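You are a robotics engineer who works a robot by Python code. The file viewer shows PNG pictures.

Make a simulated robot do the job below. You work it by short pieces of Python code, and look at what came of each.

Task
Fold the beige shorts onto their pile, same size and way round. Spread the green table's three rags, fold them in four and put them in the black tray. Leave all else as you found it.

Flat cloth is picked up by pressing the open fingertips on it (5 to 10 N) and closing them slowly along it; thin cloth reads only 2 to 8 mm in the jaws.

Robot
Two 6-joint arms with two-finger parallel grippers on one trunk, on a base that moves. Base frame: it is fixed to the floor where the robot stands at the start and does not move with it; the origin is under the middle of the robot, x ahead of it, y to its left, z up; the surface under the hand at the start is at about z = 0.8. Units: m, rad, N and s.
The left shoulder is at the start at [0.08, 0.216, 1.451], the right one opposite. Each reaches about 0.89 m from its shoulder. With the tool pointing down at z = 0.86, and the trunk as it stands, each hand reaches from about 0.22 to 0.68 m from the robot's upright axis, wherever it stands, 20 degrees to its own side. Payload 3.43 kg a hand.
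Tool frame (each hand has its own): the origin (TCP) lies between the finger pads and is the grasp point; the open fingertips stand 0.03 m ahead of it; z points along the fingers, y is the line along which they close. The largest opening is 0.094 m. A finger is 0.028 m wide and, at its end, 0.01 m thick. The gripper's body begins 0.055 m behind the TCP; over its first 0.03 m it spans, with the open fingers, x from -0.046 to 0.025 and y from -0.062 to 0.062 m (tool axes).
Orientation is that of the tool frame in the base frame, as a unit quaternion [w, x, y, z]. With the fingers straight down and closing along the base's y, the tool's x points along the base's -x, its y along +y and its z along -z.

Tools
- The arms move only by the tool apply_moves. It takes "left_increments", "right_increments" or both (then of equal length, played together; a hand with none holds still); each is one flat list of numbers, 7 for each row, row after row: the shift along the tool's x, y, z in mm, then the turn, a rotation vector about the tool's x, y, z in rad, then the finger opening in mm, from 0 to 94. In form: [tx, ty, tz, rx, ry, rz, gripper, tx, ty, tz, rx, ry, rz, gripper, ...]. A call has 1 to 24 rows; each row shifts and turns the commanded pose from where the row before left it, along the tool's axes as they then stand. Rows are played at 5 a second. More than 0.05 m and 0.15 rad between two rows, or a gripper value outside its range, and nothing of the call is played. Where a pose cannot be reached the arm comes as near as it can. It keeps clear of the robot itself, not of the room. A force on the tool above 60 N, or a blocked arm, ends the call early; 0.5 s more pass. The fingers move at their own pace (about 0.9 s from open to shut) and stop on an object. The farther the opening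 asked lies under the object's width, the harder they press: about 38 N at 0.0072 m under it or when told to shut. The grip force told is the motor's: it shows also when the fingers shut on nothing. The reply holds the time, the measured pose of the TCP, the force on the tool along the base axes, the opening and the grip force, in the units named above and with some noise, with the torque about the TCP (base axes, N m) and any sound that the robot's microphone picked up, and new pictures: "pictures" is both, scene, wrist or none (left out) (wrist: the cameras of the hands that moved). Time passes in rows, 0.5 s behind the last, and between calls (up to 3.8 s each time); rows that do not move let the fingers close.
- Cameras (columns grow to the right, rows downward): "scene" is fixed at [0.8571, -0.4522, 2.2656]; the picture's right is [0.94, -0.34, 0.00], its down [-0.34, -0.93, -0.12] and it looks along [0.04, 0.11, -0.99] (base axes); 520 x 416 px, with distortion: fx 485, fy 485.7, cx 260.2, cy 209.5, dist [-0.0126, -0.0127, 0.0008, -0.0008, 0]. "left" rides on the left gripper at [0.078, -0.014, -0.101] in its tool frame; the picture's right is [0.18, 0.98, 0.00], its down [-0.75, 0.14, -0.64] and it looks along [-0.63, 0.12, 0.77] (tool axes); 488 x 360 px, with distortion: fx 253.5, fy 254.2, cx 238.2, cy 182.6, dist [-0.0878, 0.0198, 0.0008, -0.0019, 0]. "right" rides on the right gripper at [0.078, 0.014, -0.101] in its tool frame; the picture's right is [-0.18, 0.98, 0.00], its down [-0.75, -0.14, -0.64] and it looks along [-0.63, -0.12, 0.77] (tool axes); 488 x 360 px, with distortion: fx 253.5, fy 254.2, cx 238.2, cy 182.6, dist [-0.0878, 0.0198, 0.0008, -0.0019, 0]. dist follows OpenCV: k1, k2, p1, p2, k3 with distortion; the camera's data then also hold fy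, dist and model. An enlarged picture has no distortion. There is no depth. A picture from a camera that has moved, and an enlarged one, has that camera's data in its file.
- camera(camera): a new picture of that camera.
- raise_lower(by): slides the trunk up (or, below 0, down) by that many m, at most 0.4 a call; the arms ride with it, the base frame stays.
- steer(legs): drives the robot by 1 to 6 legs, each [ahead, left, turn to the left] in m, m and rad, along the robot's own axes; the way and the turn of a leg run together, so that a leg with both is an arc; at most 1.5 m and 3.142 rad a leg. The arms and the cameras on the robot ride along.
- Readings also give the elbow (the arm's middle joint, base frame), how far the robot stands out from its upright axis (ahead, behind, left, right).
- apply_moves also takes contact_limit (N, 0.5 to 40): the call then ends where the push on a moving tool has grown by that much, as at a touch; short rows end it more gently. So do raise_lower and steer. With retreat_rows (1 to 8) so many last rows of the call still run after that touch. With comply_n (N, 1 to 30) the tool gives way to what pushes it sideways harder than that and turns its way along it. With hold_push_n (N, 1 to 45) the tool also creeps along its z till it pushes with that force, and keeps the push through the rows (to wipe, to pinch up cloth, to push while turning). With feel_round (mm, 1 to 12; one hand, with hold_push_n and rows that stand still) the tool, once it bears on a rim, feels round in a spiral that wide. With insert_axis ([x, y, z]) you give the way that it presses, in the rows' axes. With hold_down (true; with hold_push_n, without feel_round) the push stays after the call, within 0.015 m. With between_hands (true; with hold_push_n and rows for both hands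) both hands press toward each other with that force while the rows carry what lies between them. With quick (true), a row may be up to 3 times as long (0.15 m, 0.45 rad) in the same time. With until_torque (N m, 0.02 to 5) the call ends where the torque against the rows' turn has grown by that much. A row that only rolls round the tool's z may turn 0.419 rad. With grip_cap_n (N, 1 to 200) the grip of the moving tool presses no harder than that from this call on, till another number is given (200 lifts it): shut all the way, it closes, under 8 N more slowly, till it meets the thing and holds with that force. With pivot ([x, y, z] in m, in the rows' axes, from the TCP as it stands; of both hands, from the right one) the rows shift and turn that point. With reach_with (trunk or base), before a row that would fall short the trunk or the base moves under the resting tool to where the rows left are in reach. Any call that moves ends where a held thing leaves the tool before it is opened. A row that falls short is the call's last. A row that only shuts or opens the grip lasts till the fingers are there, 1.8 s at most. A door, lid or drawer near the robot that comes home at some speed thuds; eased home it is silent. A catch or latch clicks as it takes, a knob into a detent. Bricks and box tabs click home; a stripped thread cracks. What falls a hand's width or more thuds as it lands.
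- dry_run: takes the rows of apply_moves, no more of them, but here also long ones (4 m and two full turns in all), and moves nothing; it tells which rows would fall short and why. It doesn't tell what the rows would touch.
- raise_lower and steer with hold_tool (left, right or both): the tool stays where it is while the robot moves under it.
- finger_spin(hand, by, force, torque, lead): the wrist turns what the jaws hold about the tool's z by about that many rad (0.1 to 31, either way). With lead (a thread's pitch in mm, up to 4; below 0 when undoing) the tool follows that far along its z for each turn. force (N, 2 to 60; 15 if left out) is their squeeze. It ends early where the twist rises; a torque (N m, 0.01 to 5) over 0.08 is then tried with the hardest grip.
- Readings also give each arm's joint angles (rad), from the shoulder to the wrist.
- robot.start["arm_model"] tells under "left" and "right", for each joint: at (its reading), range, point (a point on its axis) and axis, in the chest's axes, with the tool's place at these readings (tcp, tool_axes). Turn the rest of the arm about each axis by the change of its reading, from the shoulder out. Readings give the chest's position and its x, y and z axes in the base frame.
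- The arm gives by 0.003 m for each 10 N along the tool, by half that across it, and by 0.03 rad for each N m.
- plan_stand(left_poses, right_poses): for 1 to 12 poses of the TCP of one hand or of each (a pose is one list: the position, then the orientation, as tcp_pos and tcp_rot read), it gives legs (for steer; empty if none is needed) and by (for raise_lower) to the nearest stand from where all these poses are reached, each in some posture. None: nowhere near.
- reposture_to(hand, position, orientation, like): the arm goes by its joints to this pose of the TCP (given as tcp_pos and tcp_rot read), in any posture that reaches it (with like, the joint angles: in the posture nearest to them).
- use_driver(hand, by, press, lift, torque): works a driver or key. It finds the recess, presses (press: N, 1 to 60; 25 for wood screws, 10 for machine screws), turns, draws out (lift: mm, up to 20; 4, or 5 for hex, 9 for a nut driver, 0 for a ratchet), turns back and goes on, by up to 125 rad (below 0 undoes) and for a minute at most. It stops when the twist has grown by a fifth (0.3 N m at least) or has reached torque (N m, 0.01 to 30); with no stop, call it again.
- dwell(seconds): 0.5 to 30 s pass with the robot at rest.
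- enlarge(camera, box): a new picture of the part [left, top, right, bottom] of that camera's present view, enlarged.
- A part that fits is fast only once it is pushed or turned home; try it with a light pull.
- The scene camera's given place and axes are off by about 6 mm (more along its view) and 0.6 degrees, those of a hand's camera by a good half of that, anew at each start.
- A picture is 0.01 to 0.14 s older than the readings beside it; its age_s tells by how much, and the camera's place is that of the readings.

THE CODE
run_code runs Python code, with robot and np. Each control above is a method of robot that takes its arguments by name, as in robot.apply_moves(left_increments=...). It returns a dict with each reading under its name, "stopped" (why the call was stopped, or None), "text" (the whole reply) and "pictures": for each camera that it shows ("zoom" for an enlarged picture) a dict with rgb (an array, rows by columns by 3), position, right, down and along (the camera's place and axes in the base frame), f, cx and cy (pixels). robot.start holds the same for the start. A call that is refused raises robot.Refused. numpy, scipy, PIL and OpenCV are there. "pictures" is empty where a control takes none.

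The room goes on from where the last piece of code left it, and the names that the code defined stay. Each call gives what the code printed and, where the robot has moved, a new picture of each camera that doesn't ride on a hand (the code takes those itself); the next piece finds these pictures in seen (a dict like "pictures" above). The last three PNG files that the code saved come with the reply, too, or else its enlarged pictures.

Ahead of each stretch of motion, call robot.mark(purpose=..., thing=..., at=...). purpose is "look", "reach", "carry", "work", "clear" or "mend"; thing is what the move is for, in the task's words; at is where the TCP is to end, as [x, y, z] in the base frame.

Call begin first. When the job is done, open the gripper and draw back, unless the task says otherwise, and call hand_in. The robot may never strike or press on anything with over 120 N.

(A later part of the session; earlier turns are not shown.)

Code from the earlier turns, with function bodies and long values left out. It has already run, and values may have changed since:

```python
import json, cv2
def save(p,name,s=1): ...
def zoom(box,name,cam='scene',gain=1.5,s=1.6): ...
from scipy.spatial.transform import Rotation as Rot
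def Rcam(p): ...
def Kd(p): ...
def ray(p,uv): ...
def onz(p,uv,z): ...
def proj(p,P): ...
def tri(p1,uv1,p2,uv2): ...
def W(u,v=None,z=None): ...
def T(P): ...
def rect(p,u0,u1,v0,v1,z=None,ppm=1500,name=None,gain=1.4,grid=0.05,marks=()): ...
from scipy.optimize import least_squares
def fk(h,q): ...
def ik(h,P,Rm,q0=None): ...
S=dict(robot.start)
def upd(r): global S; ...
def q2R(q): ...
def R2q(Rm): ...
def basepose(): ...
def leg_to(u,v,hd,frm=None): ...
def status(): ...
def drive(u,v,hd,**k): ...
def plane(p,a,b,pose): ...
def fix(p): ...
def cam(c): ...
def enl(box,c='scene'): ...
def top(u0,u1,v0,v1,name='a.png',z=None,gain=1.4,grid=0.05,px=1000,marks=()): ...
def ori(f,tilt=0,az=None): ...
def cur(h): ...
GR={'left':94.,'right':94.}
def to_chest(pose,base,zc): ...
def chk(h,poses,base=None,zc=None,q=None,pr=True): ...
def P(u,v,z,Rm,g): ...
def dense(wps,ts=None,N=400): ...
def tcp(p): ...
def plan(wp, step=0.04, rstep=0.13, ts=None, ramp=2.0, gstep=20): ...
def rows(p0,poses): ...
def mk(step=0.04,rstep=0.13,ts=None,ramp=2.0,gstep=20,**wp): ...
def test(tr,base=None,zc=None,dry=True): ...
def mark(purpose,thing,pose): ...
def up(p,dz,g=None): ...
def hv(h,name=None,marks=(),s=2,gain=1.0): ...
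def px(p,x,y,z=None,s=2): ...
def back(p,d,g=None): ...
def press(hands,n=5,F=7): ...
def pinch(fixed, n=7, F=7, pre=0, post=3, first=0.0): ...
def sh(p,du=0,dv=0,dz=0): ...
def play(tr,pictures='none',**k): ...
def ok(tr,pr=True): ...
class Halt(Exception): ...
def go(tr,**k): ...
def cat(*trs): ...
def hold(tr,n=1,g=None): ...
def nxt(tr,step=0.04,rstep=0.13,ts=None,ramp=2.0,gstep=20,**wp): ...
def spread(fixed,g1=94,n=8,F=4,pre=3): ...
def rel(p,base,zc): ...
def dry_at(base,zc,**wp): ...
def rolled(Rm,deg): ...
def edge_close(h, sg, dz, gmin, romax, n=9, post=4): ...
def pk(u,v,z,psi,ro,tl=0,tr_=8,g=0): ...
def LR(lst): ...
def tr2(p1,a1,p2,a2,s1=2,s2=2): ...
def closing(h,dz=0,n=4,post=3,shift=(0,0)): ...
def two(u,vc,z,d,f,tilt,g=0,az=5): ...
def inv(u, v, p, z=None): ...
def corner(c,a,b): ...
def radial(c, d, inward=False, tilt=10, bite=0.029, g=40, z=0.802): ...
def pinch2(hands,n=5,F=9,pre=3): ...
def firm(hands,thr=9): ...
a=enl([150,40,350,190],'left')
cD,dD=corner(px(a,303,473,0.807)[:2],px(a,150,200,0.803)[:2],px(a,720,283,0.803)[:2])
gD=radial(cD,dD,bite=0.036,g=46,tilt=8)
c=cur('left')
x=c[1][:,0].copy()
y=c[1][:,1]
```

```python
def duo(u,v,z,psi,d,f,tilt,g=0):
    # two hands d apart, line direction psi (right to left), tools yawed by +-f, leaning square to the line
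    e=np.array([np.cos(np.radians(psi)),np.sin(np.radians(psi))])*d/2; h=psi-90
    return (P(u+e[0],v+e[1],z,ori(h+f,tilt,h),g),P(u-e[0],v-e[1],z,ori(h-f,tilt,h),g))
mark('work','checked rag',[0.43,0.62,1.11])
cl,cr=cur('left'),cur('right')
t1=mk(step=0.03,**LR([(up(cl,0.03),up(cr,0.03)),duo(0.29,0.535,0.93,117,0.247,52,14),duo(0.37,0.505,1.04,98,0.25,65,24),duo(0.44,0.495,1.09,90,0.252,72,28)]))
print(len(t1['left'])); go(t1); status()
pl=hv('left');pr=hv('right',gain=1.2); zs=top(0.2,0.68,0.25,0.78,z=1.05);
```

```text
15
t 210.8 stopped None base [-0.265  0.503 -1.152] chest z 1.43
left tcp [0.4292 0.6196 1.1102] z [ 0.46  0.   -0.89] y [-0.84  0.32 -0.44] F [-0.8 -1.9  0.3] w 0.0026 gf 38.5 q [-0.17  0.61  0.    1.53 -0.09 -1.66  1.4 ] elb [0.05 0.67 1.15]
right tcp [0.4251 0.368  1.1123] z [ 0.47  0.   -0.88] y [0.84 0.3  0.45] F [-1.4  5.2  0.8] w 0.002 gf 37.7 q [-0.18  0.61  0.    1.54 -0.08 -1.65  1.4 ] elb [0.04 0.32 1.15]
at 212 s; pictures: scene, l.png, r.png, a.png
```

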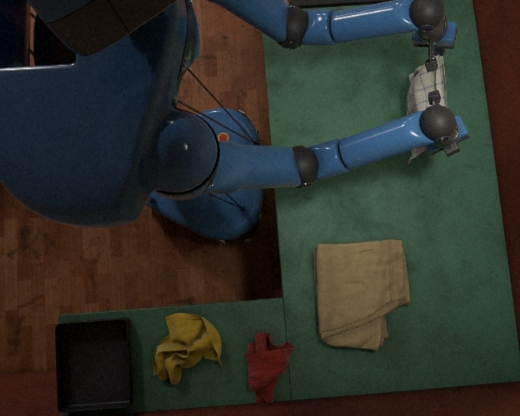

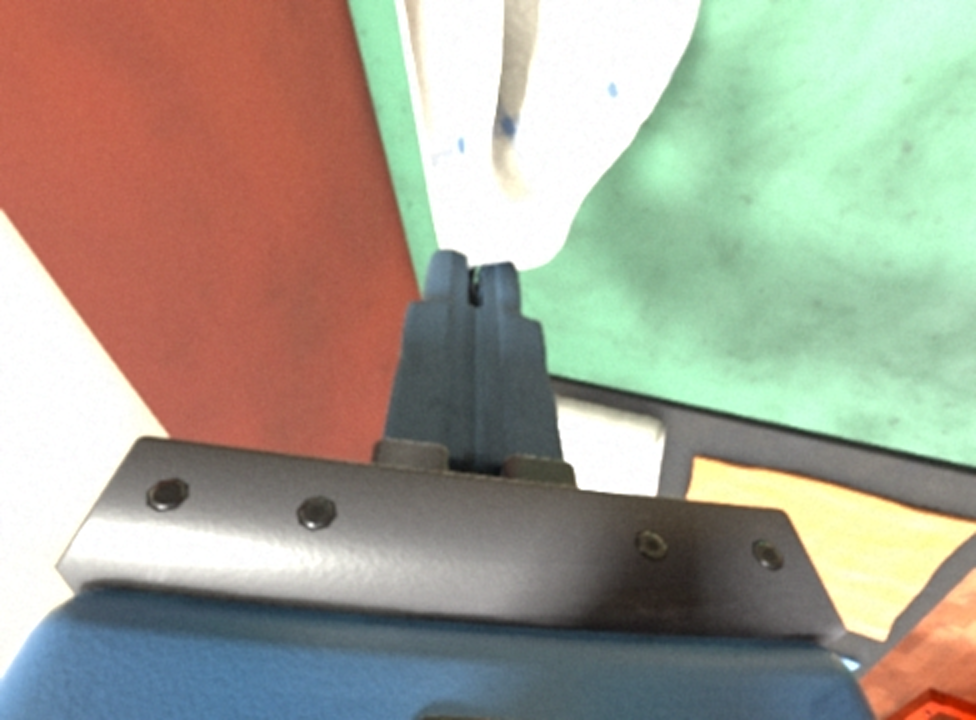

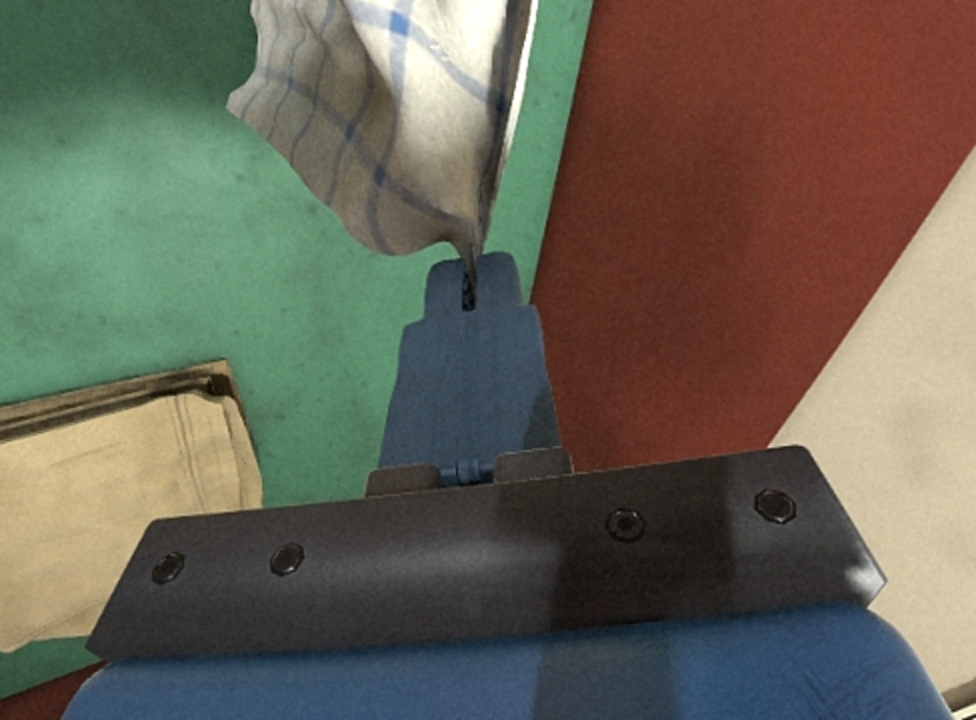

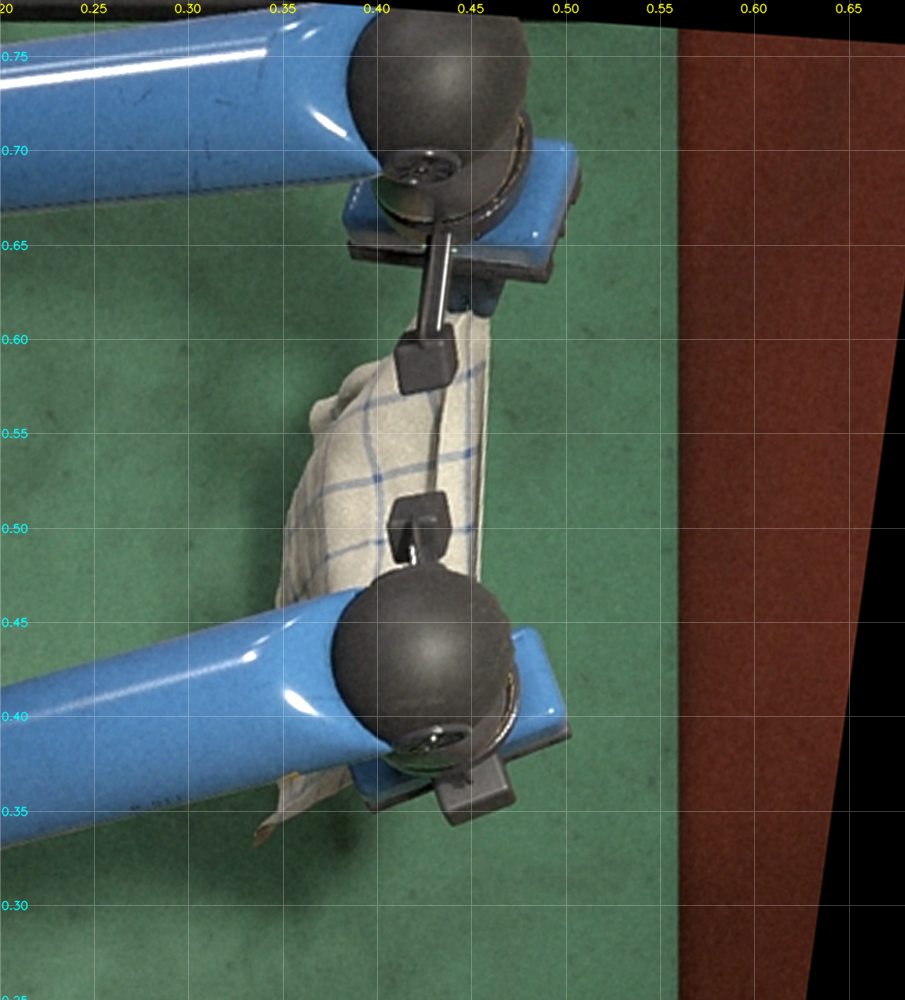

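```python
mark('work','checked rag',[0.12,0.62,0.84])
vc=0.495
t1=mk(step=0.028,**LR([duo(0.455,vc,1.072,90,0.251,73,28),duo(0.42,vc,1.04,90,0.251,74,28),duo(0.33,vc,0.97,90,0.252,77,29),duo(0.23,vc,0.89,90,0.252,80,31),duo(0.165,vc,0.838,90,0.253,83,34),duo(0.135,vc,0.816,90,0.253,85,36)]))
print(len(t1['left'])); go(t1); status()
pr=hv('right',gain=1.2); zs=top(0.0,0.55,0.25,0.75);
```

```text
18
t 216.5 stopped None base [-0.265  0.503 -1.152] chest z 1.4301
left tcp [0.1179 0.618  0.8408] z [ 0.59 -0.   -0.81] y [-0.81  0.08 -0.59] F [ 0.6 -5.1  0. ] w 0.0023 gf 38.0 q [-0.48 -0.4   0.    1.85 -0.36 -0.92  2.13] elb [-0.28  0.77  1.08]
right tcp [0.1178 0.366  0.8411] z [ 0.59  0.   -0.81] y [0.81 0.09 0.59] F [ 2.2  4.5 -0.3] w 0.002 gf 38.6 q [-0.43 -0.4   0.    1.85 -0.3  -0.88  2.02] elb [-0.29  0.24  1.08]
at 216 s; pictures: scene, r.png, a.png
```

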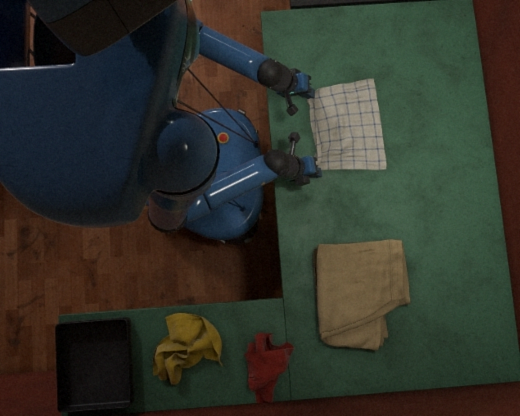

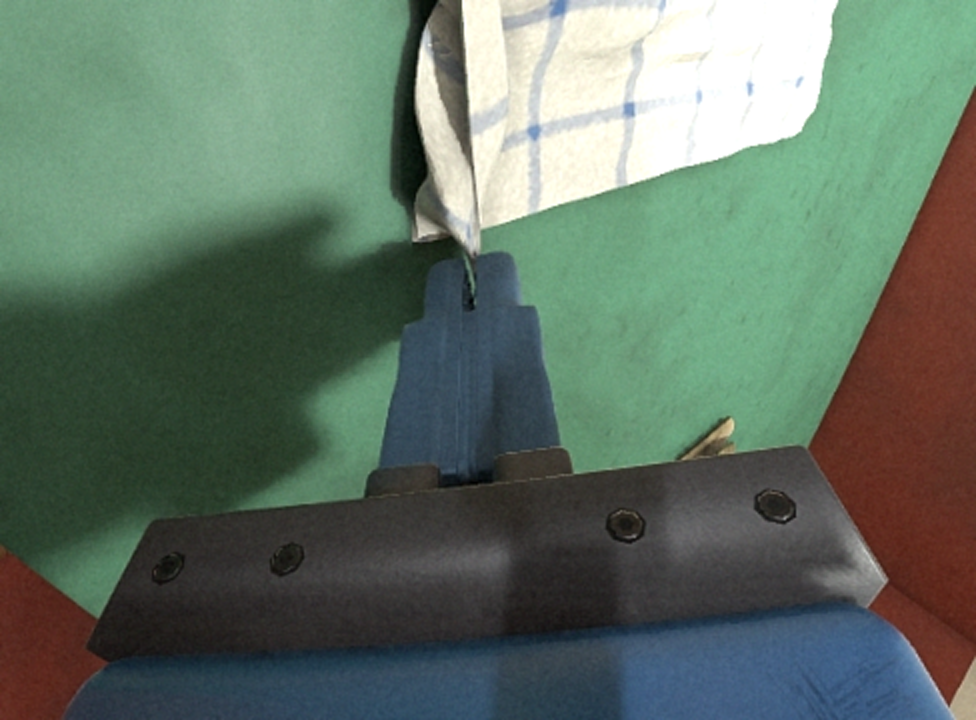

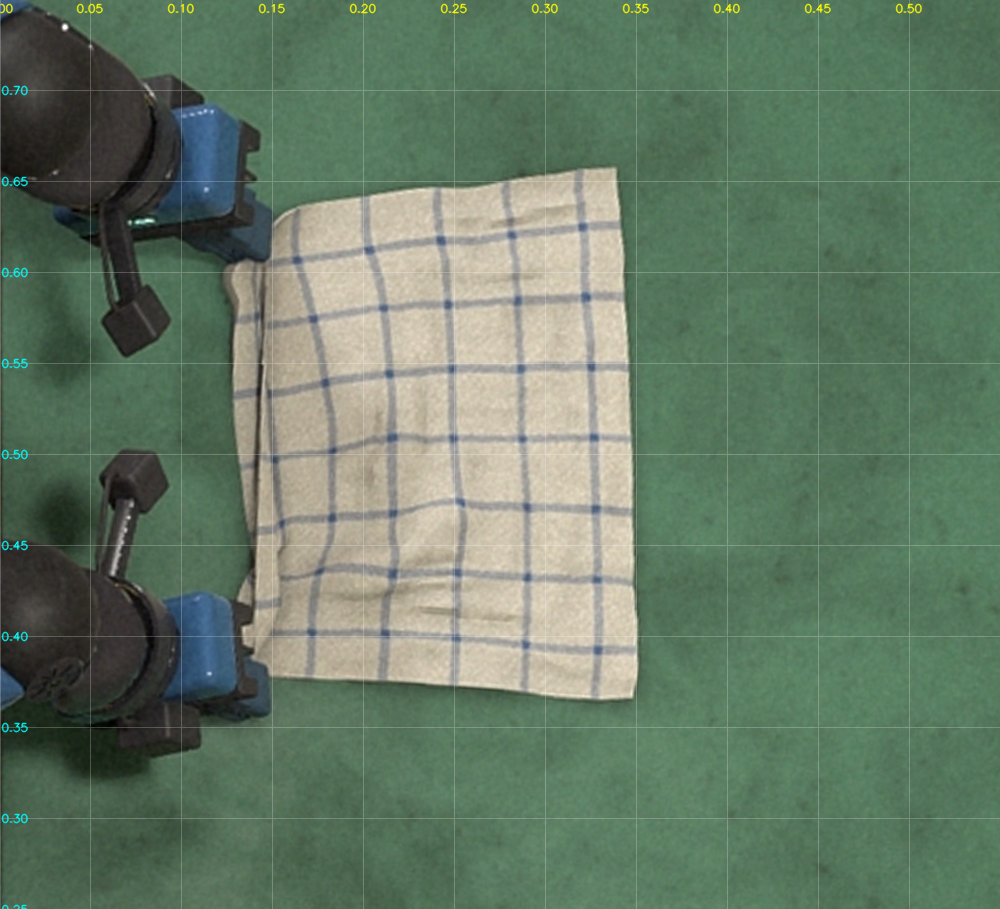

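```python
mark('clear','checked rag',[0.06,0.62,0.87])
t0=mk(ramp=1,gstep=18,**LR([duo(0.13,vc,0.818,90,0.250,85,35,g=34)]))
t1=nxt(t0,step=0.02,**LR([duo(0.10,vc,0.813,90,0.256,85,22,g=34),duo(0.062,vc,0.81,90,0.264,85,10,g=34),duo(0.05,vc,0.845,90,0.27,75,8,g=40)]))
go(cat(t0,t1)); status()
pr=hv('right',gain=1.2); zs=top(0.0,0.45,0.28,0.72,grid=0.02);
```

```text
t 219.9 stopped None base [-0.265  0.503 -1.152] chest z 1.43
left tcp [0.0435 0.6318 0.8746] z [ 0.14  0.   -0.99] y [-0.96  0.25 -0.13] F [ 0.5  0.9 -1.1] w 0.0403 gf 0.1 q [-0.39 -0.39  0.    2.07 -0.06 -1.55  1.72] elb [-0.28  0.76  1.08]
right tcp [0.0442 0.3595 0.8744] z [ 0.14 -0.01 -0.99] y [0.96 0.26 0.13] F [-0.1  2.2 -1.7] w 0.04 gf 0.1 q [-0.38 -0.38  0.    2.06 -0.06 -1.55  1.67] elb [-0.28  0.25  1.08]
at 220 s; pictures: scene, r.png, a.png
```

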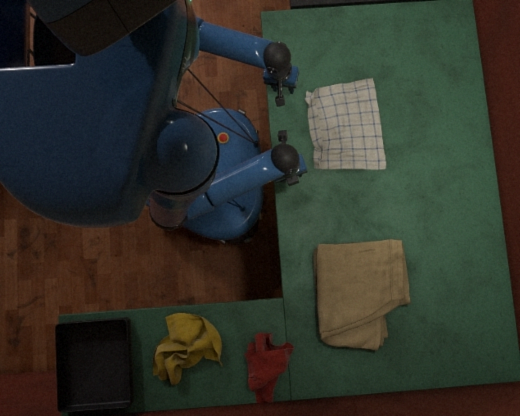

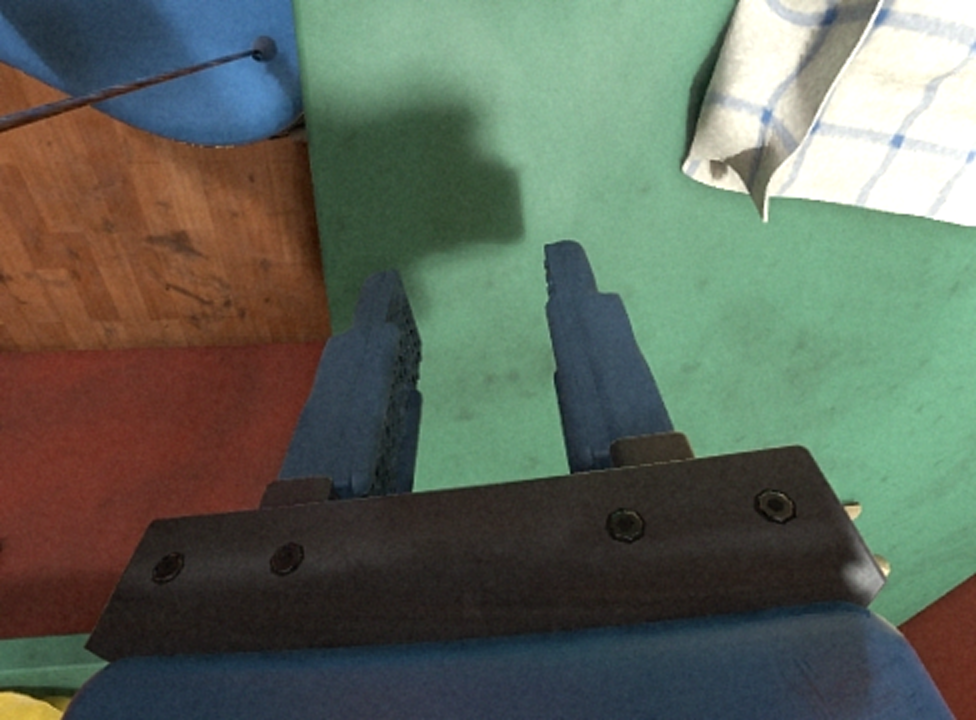

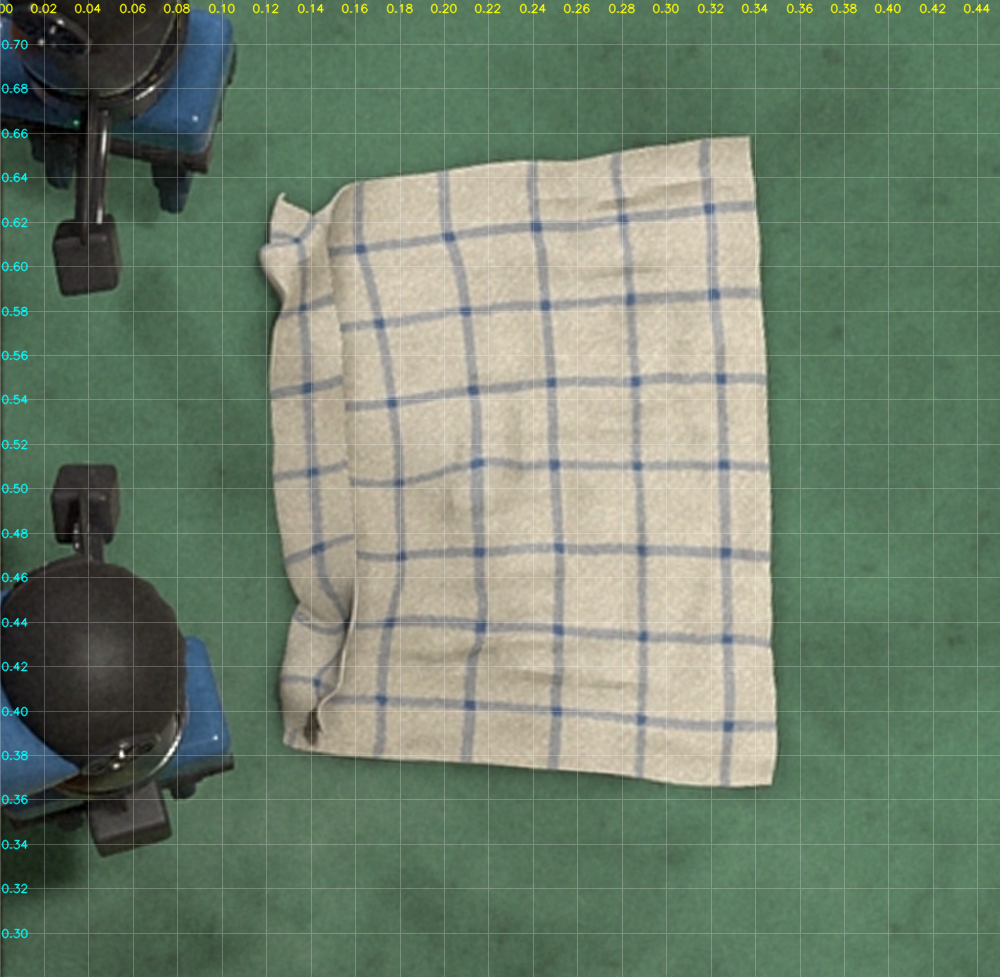

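```python
def brush_poses(E,R0,sg,dl=2.2,gs=(20,32,44,56,68,80,94)):
    # E: inner edge of the pinning finger; sg: side of tool y on which the brushing finger is
    ps=[]
    for g in gs:
        Rm=rolled(R0,-sg*np.degrees(np.arcsin(dl/g))); ps.append((np.array(E)+sg*Rm[:,1]*g/2000,Rm,float(g)))
    return ps
RL=ori(85,-12); RR=ori(-85,-12); print(RL[:,1],RR[:,1])
bL=brush_poses([0.190,0.585,0.8055],RL,+1); bR=brush_poses([0.196,0.428,0.8055],RR,-1)
mark('work','checked rag',bL[-1])
go(mk(step=0.03,left=[sh(bL[0],-0.03,0.008,0.05),sh(bL[0],0,0,0.02),bL[0]],right=[sh(bR[0],-0.03,-0.008,0.05),sh(bR[0],0,0,0.02),bR[0]]))
go({'left':bL[:1]*2+bL,'right':bR[:1]*2+bR},hold_push_n=4); status()
pr=hv('right',gain=1.2); zs=top(0.0,0.45,0.28,0.72,grid=0.02);
```

```text
[-9.96194698e-01  8.71557427e-02  2.23198298e-17] [ 9.96194698e-01  8.71557427e-02 -2.23198298e-17]
t 224.1 stopped None base [-0.264  0.503 -1.152] chest z 1.43
left tcp [0.145  0.5946 0.8343] z [-0.04 -0.2  -0.98] y [-1.    0.09  0.02] F [2.  2.6 3.5] w 0.0937 gf 0.1 q [-0.22 -0.03  0.    1.62  0.21 -1.58  1.72] elb [-0.16  0.71  1.07]
right tcp [0.1503 0.4182 0.8344] z [-0.04  0.2  -0.98] y [ 0.99  0.1  -0.02] F [-0.3  0.7  4.2] w 0.094 gf 0.1 q [-0.28  0.01  0.    1.57  0.2  -1.57  1.74] elb [-0.15  0.3   1.07]
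at 224 s; pictures: scene, r.png, a.png
```

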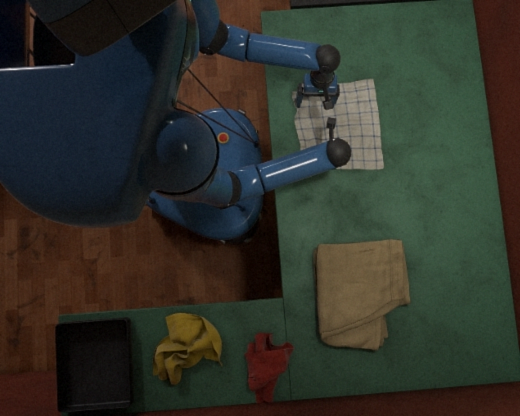

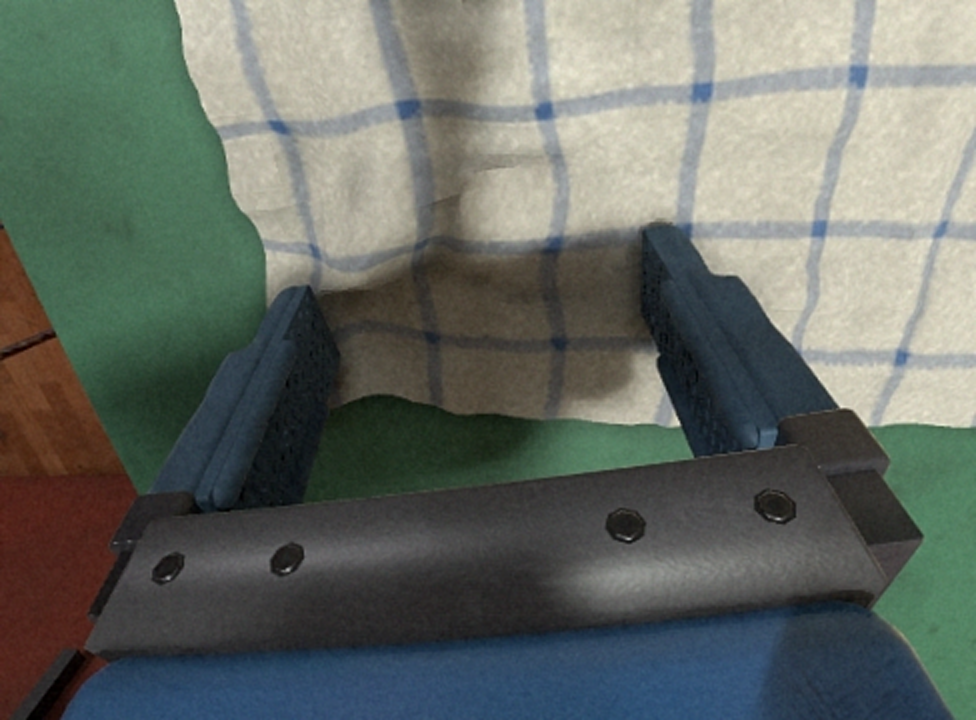

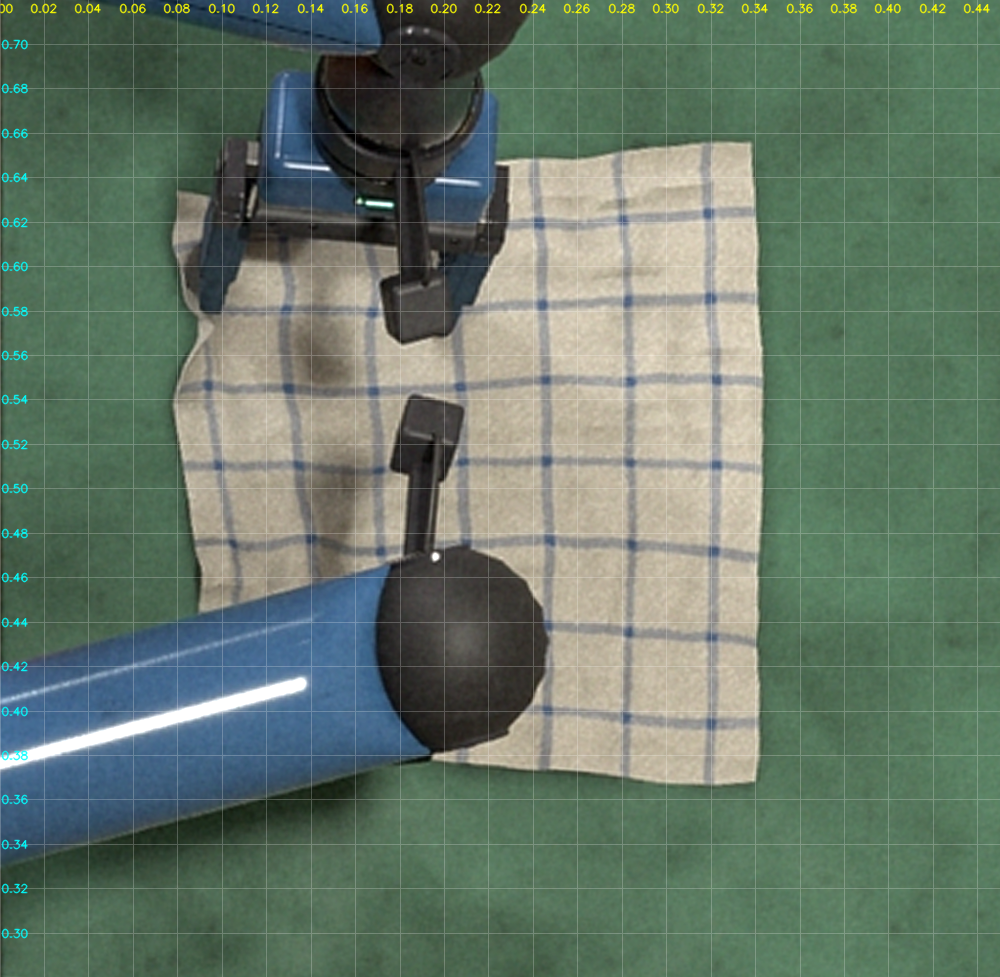

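```python
mark('reach','checked rag',[0.21,0.63,0.84])
cl,cr=cur('left'),cur('right')
go(mk(step=0.025,left=[up(cl,0.025),P(0.20,0.665,0.86,ori(88,-6),60)],right=[up(cr,0.025),P(0.20,0.35,0.86,ori(-88,-6),60)],ts=[0,1,3.5])); status()
zs=top(0.0,0.45,0.28,0.72,grid=0.02); pr=hv('right',gain=1.2); pl=hv('left')
```

```text
t 226.2 stopped None base [-0.265  0.503 -1.152] chest z 1.43
left tcp [0.2    0.669  0.8879] z [-0.01 -0.11 -0.99] y [-1.    0.03  0.01] F [ 1.3  0.1 -0.8] w 0.0594 gf 0.0 q [-0.05  0.08  0.    1.67  0.11 -1.75  1.62] elb [-0.12  0.71  1.07]
right tcp [0.1995 0.3457 0.8879] z [-0.01  0.11 -0.99] y [ 1.    0.03 -0.  ] F [-0.1  0.9  0.4] w 0.0603 gf 0.1 q [-0.12  0.1   0.    1.64  0.11 -1.74  1.66] elb [-0.12  0.29  1.07]
at 226 s; pictures: scene, a.png, r.png, l.png
```

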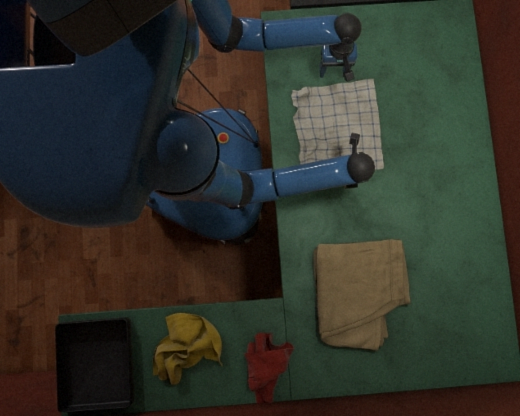

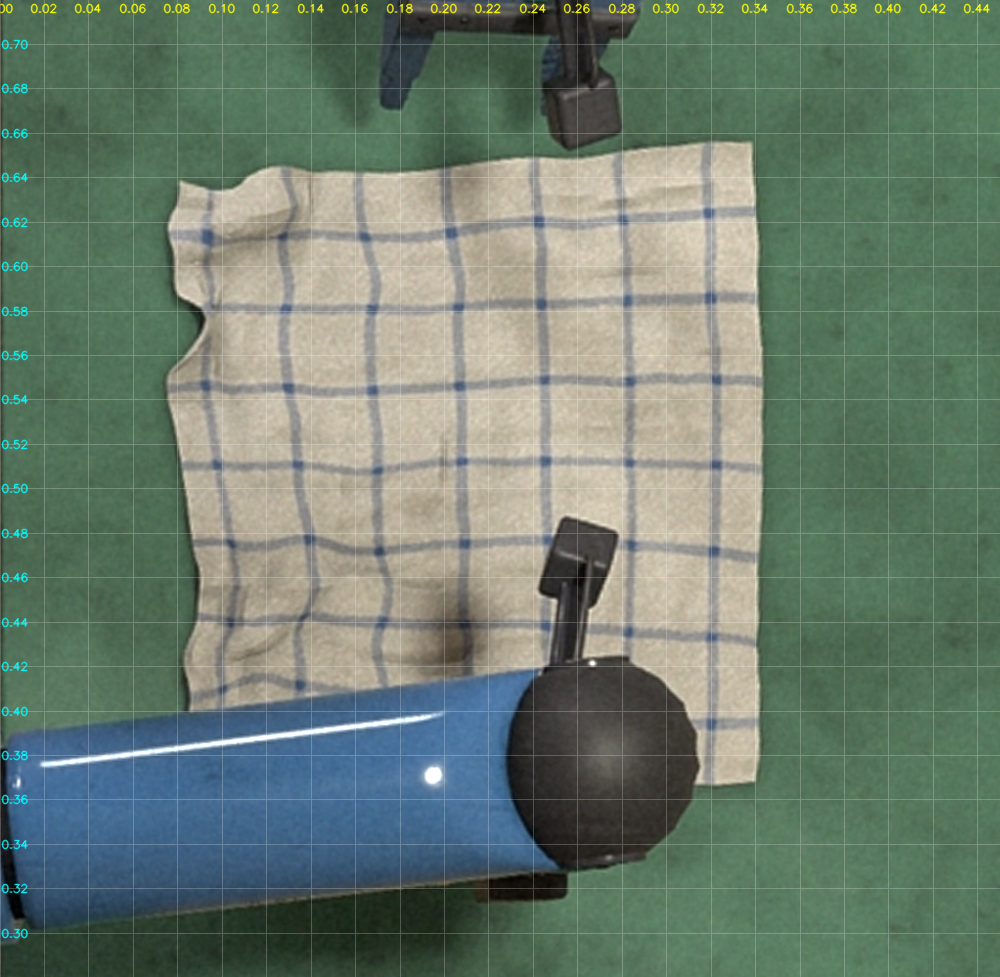

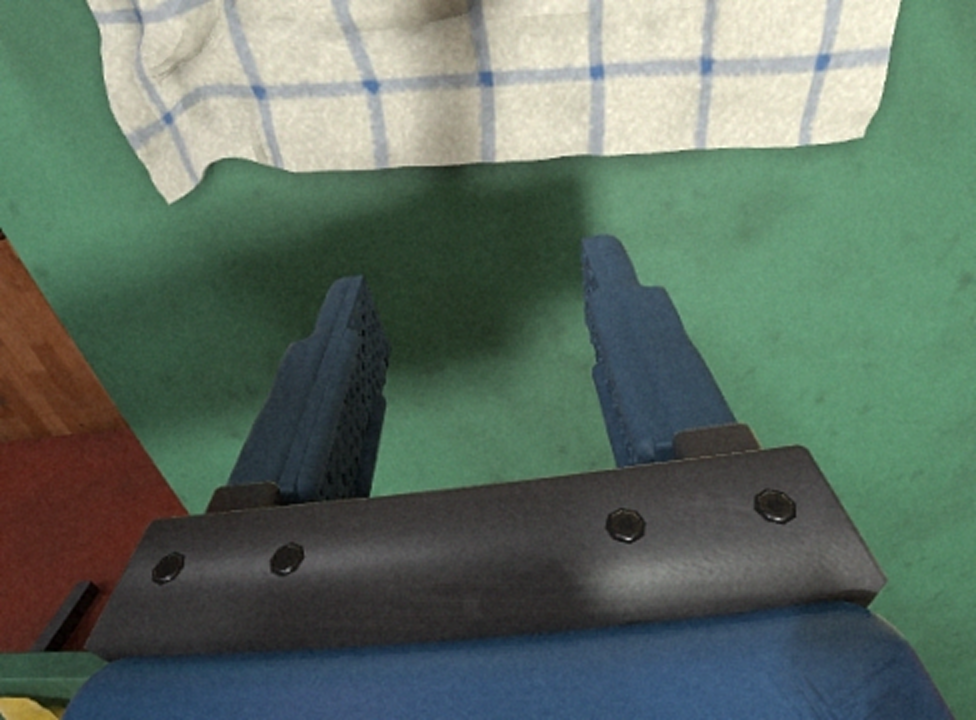

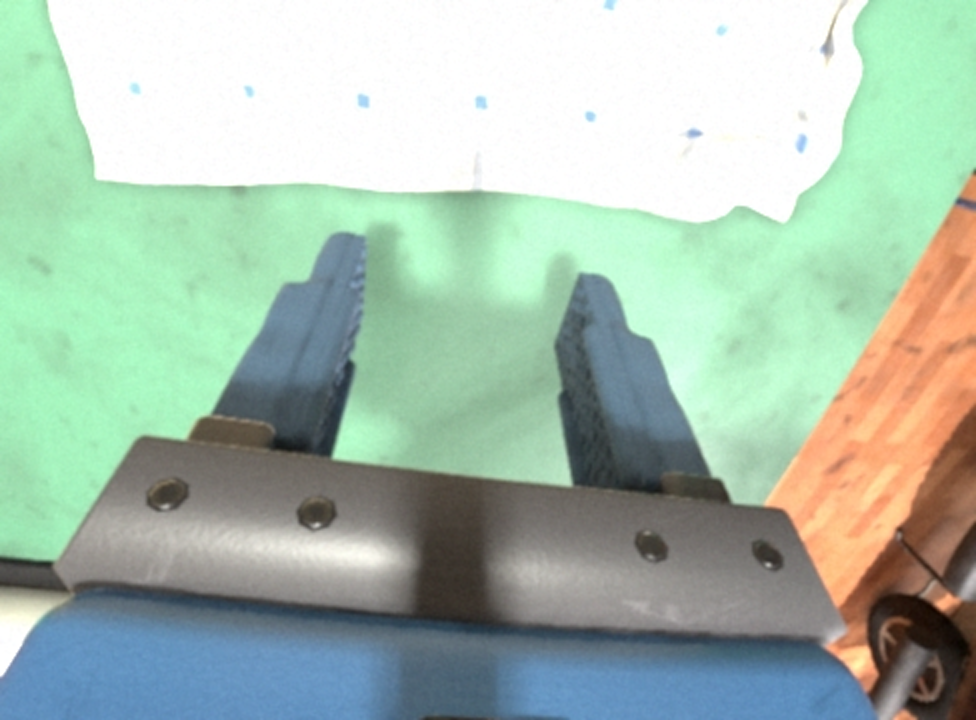

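```python
print(px(pr,486,78,0.802),px(pr,489,161,0.802),px(pl,481,102,0.802),px(pl,478,190,0.802))
RL=rolled(ori(88,0),0.5); RR=rolled(ori(-88,0),-0.5); print(RL[:,1],RR[:,1])
sL=P(0.138,0.612,0.805,RL,60); sR=P(0.141,0.404,0.805,RR,60)
mark('work','checked rag',sh(sL,-0.008,0.022))
go(mk(step=0.025,left=[up(sL,0.025),sL],right=[up(sR,0.025),sR]))
tr={'left':[sL]*3+[sh(sL,-0.009*s,0.021*s) for s in(.25,.5,.75,1)],'right':[sR]*3+[sh(sR,-0.012*s,-0.021*s) for s in(.25,.5,.75,1)]}
go(tr,hold_push_n=3.5)
cl,cr=cur('left'),cur('right'); print(cl[0],cr[0])
mark('reach','checked rag',[0.205,0.63,0.84])
go(mk(step=0.022,left=[up(cl,0.02),P(0.203,0.64,0.835,ori(88,0),60)],right=[up(cr,0.02),P(0.205,0.375,0.835,ori(-88,0),60)],ts=[0,1,3]))
zs=top(0.0,0.45,0.28,0.72,grid=0.02); pr=hv('right',gain=1.2); pl=hv('left')
```

```text
[0.2084 0.3997 0.802 ] [0.2055 0.3721 0.802 ] [0.2032 0.6214 0.802 ] [0.1998 0.6518 0.802 ]
[-0.99935277  0.03489817 -0.00872654] [0.99935277 0.03489817 0.00872654]
[0.12998045 0.63282566 0.8020012 ] [0.1292099  0.38405349 0.80210222]
at 232 s; pictures: scene, a.png, r.png, l.png
```

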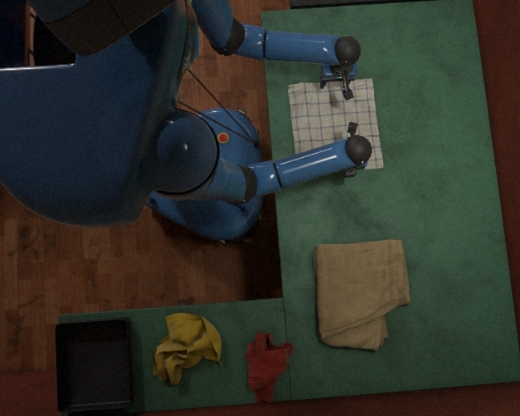

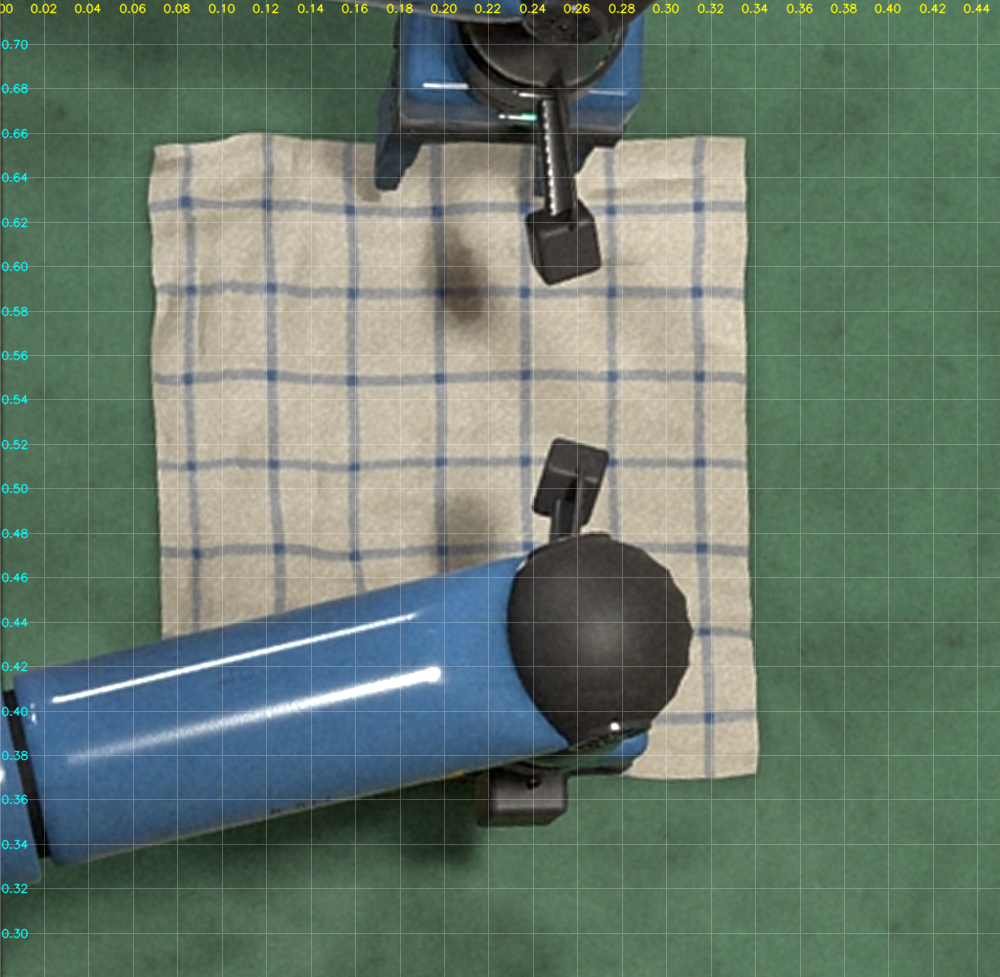

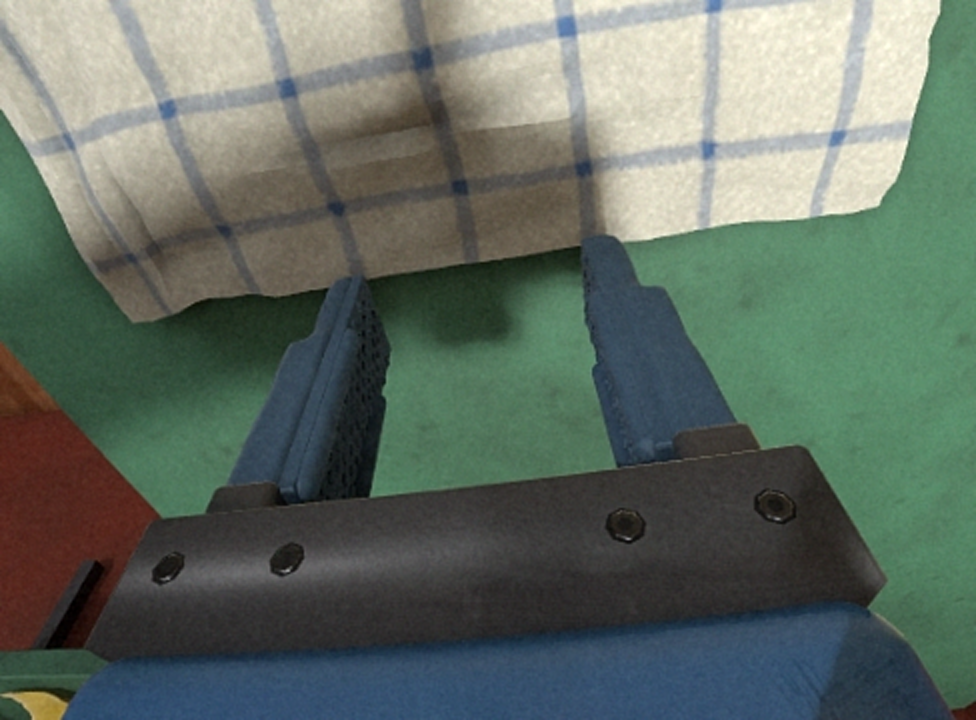

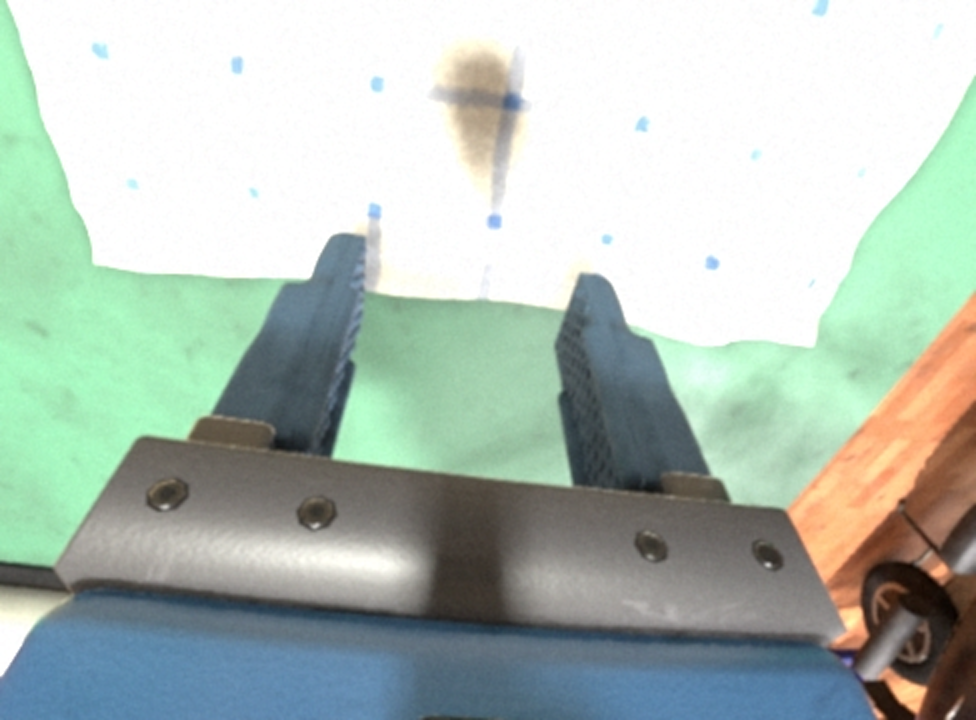

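```python
def blobs(p,thr=18):
    im=p['rgb'].astype(float); b=cv2.GaussianBlur(im[...,2]-im[...,0],(0,0),1.2); return b
Ls=[(99,50),(237,64),(377,84),(512,101),(642,124),(756,155),(133,184),(253,192),(374,210),(494,221),(606,239),(712,263)]
Rs=[(167,108),(288,88),(422,58),(567,25),(224,230),(337,208),(461,187),(585,169),(709,149),(839,137)]
for q in Ls: print('L',px(pl,*q,0.8015)[:2])
for q in Rs: print('R',px(pr,*q,0.8015)[:2])
print(px(pl,94,265,0.8015),px(pl,815,346,0.8015),px(pr,135,322,0.8015),px(pr,882,207,0.8015))
for h,p in(('left',pl),('right',pr)):
    c=cur(h); w=S[h+'_gripper_width']/2
    print(h,[(proj(p,W(c[0]+c[1]@[0.014,s*w,0]))[0]*2+.5).round(0).tolist() for s in(-1,1)])
```

```text
L [0.3182 0.5957]
L [0.2781 0.5951]
L [0.2377 0.5954]
L [0.198  0.5943]
L [0.1576 0.5942]
L [0.1179 0.5965]
L [0.3181 0.6357]
L [0.2776 0.6336]
L [0.2374 0.6346]
L [0.1969 0.6326]
L [0.1572 0.633 ]
L [0.1158 0.6355]
R [0.1175 0.4319]
R [0.1564 0.4302]
R [0.1972 0.4311]
R [0.2386 0.4333]
R [0.1171 0.391 ]
R [0.1591 0.3917]
R [0.2016 0.392 ]
R [0.2421 0.392 ]
R [0.2818 0.3932]
R [0.3242 0.392 ]
[0.3417 0.6694 0.8015] [0.0546 0.6644 0.8015] [0.062  0.3605 0.8015] [0.3468 0.3656 0.8015]
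left [[380.0, 227.0], [587.0, 263.0]]
right [[368.0, 260.0], [577.0, 224.0]]
at 232 s; pictures: none, as the robot has not moved
```

```python
Lw=[(0.3145,0.5885),(0.2755,0.588),(0.2365,0.588),(0.1985,0.588),(0.1585,0.588),(0.1225,0.590),(0.3145,0.627),(0.2755,0.625),(0.236,0.626),(0.1965,0.625),(0.1575,0.625),(0.120,0.628),(0.336,0.658),(0.0695,0.6545)]
Lp=Ls+[(94,265),(815,346)]
Rw=[(0.3195,0.397),(0.3415,0.372),(0.2805,0.3975),(0.2415,0.397),(0.2025,0.396),(0.1635,0.395),(0.2385,0.435),(0.2005,0.434),(0.162,0.433)]
Rp=[(839,137),(882,207),(709,149),(585,169),(461,187),(337,208),(567,25),(422,58),(288,88)]
FT={'left':[(365,236),(583,275)],'right':[(361,277),(585,238)]}
def adj(p,x):
    q=dict(p); Rc=Rcam(p); q['position']=np.array(p['position'])+Rc@x[:3]; Rn=Rc@Rot.from_rotvec(x[3:6]).as_matrix()
    q['right'],q['down'],q['along']=Rn.T; return q
cs={h:cur(h) for h in('left','right')}
def res(x):
    out=[]
    for i,(h,p,Ww,Pp) in enumerate((('left',pl,Lw,Lp),('right',pr,Rw,Rp))):
        q=adj(p,x[6*i:6*i+6]); X=W(np.c_[np.array(Ww)+x[12:14],np.full(len(Ww),0.8015)])
        out+=list(((proj(q,X)*2+.5-Pp)/4).ravel())
        c=cs[h]; w=S[h+'_gripper_width']/2+x[15]
        out+=list(((proj(q,W(np.array([c[0]+c[1]@[0.014+x[14],s*w,0] for s in(-1,1)])))*2+.5-FT[h])/4).ravel())
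        out+=list(x[6*i:6*i+6]/[.0035,.0035,.007,.006,.006,.006])
    return np.r_[out,x[12:14]/.003,x[14]/.002,x[15]/.0008]
s=least_squares(res,np.zeros(16)); print((s.x*1000).round(1),np.sqrt(np.mean(s.fun**2)))
HC={'left':s.x[:6].copy(),'right':s.x[6:12].copy()}
def cam(c):
    p=robot.camera(camera=c)['pictures'][c]; return fix(p) if c=='scene' else adj(p,HC[c])
def enl(box,c='scene'):
    p=robot.enlarge(camera=c,box=[int(x) for x in box])['pictures']['zoom']; return fix(p) if c=='scene' else adj(p,HC[c])
pl=cam('left');pr=cam('right')
print(px(pl,94,265,0.8015),px(pl,815,346,0.8015),px(pr,135,322,0.8015),px(pr,882,207,0.8015),px(pl,484,299,0.8015),px(pr,470,263,0.8015))
```

```text
[ 3.7 -5.6  3.8  6.4 -8.4  2.3 -0.8 -7.5  4.7  2.7 -0.2 -1.6 -2.   2.
  2.6  0.3] 0.7737455300776489
[0.3348 0.6611 0.8015] [0.0605 0.6572 0.8015] [0.0696 0.3683 0.8015] [0.3394 0.3735 0.8015] [0.1944 0.6562 0.8015] [0.2004 0.3718 0.8015]
at 232 s; pictures: none, as the robot has not moved
```

```python
mL=P(0.2005,0.639,0.805,ori(90.5,0),52); mR=P(0.204,0.389,0.805,ori(-89.5,0),52)
go(mk(step=0.018,left=[mL],right=[mR]))
mark('work','checked rag',mL)
def pinch2(hands,n=5,F=9,pre=3,last=20):
    kw={}
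    for h in hands:
        g0=GR[h]; rw=[0,0,0,0,0,0,g0]*pre
        for g in np.linspace(g0,last,n)[1:]: rw+=[0,0,0,0,0,0,float(g)]
        rw+=[0,0,0,0,0,0,0]*2; kw[h+'_increments']=rw; GR[h]=0.
    r=upd(robot.apply_moves(**kw,hold_push_n=F,pictures='none'))
    print('  >>',r['stopped'],{h:(S[h+'_gripper_width'],S[h+'_finger_force'],cur(h)[0].round(4).tolist(),S[h+'_ft_force']) for h in hands},S['time_s']); return r
pinch2(['left','right'],pre=4,n=4); firm(['left','right'])
zs=top(0.0,0.45,0.28,0.72,grid=0.02); pr=hv('right',gain=1.2); pl=hv('left')
```

```text
>> None {'left': (0.0029, 10.7, [0.2005, 0.6394, 0.8015], [-0.2, 1.5, 9.5]), 'right': (0.0029, 10.3, [0.2054, 0.3898, 0.8016], [2.6, 1.7, 8.9])} 241.6
at 242 s; pictures: scene, a.png, r.png, l.png
```

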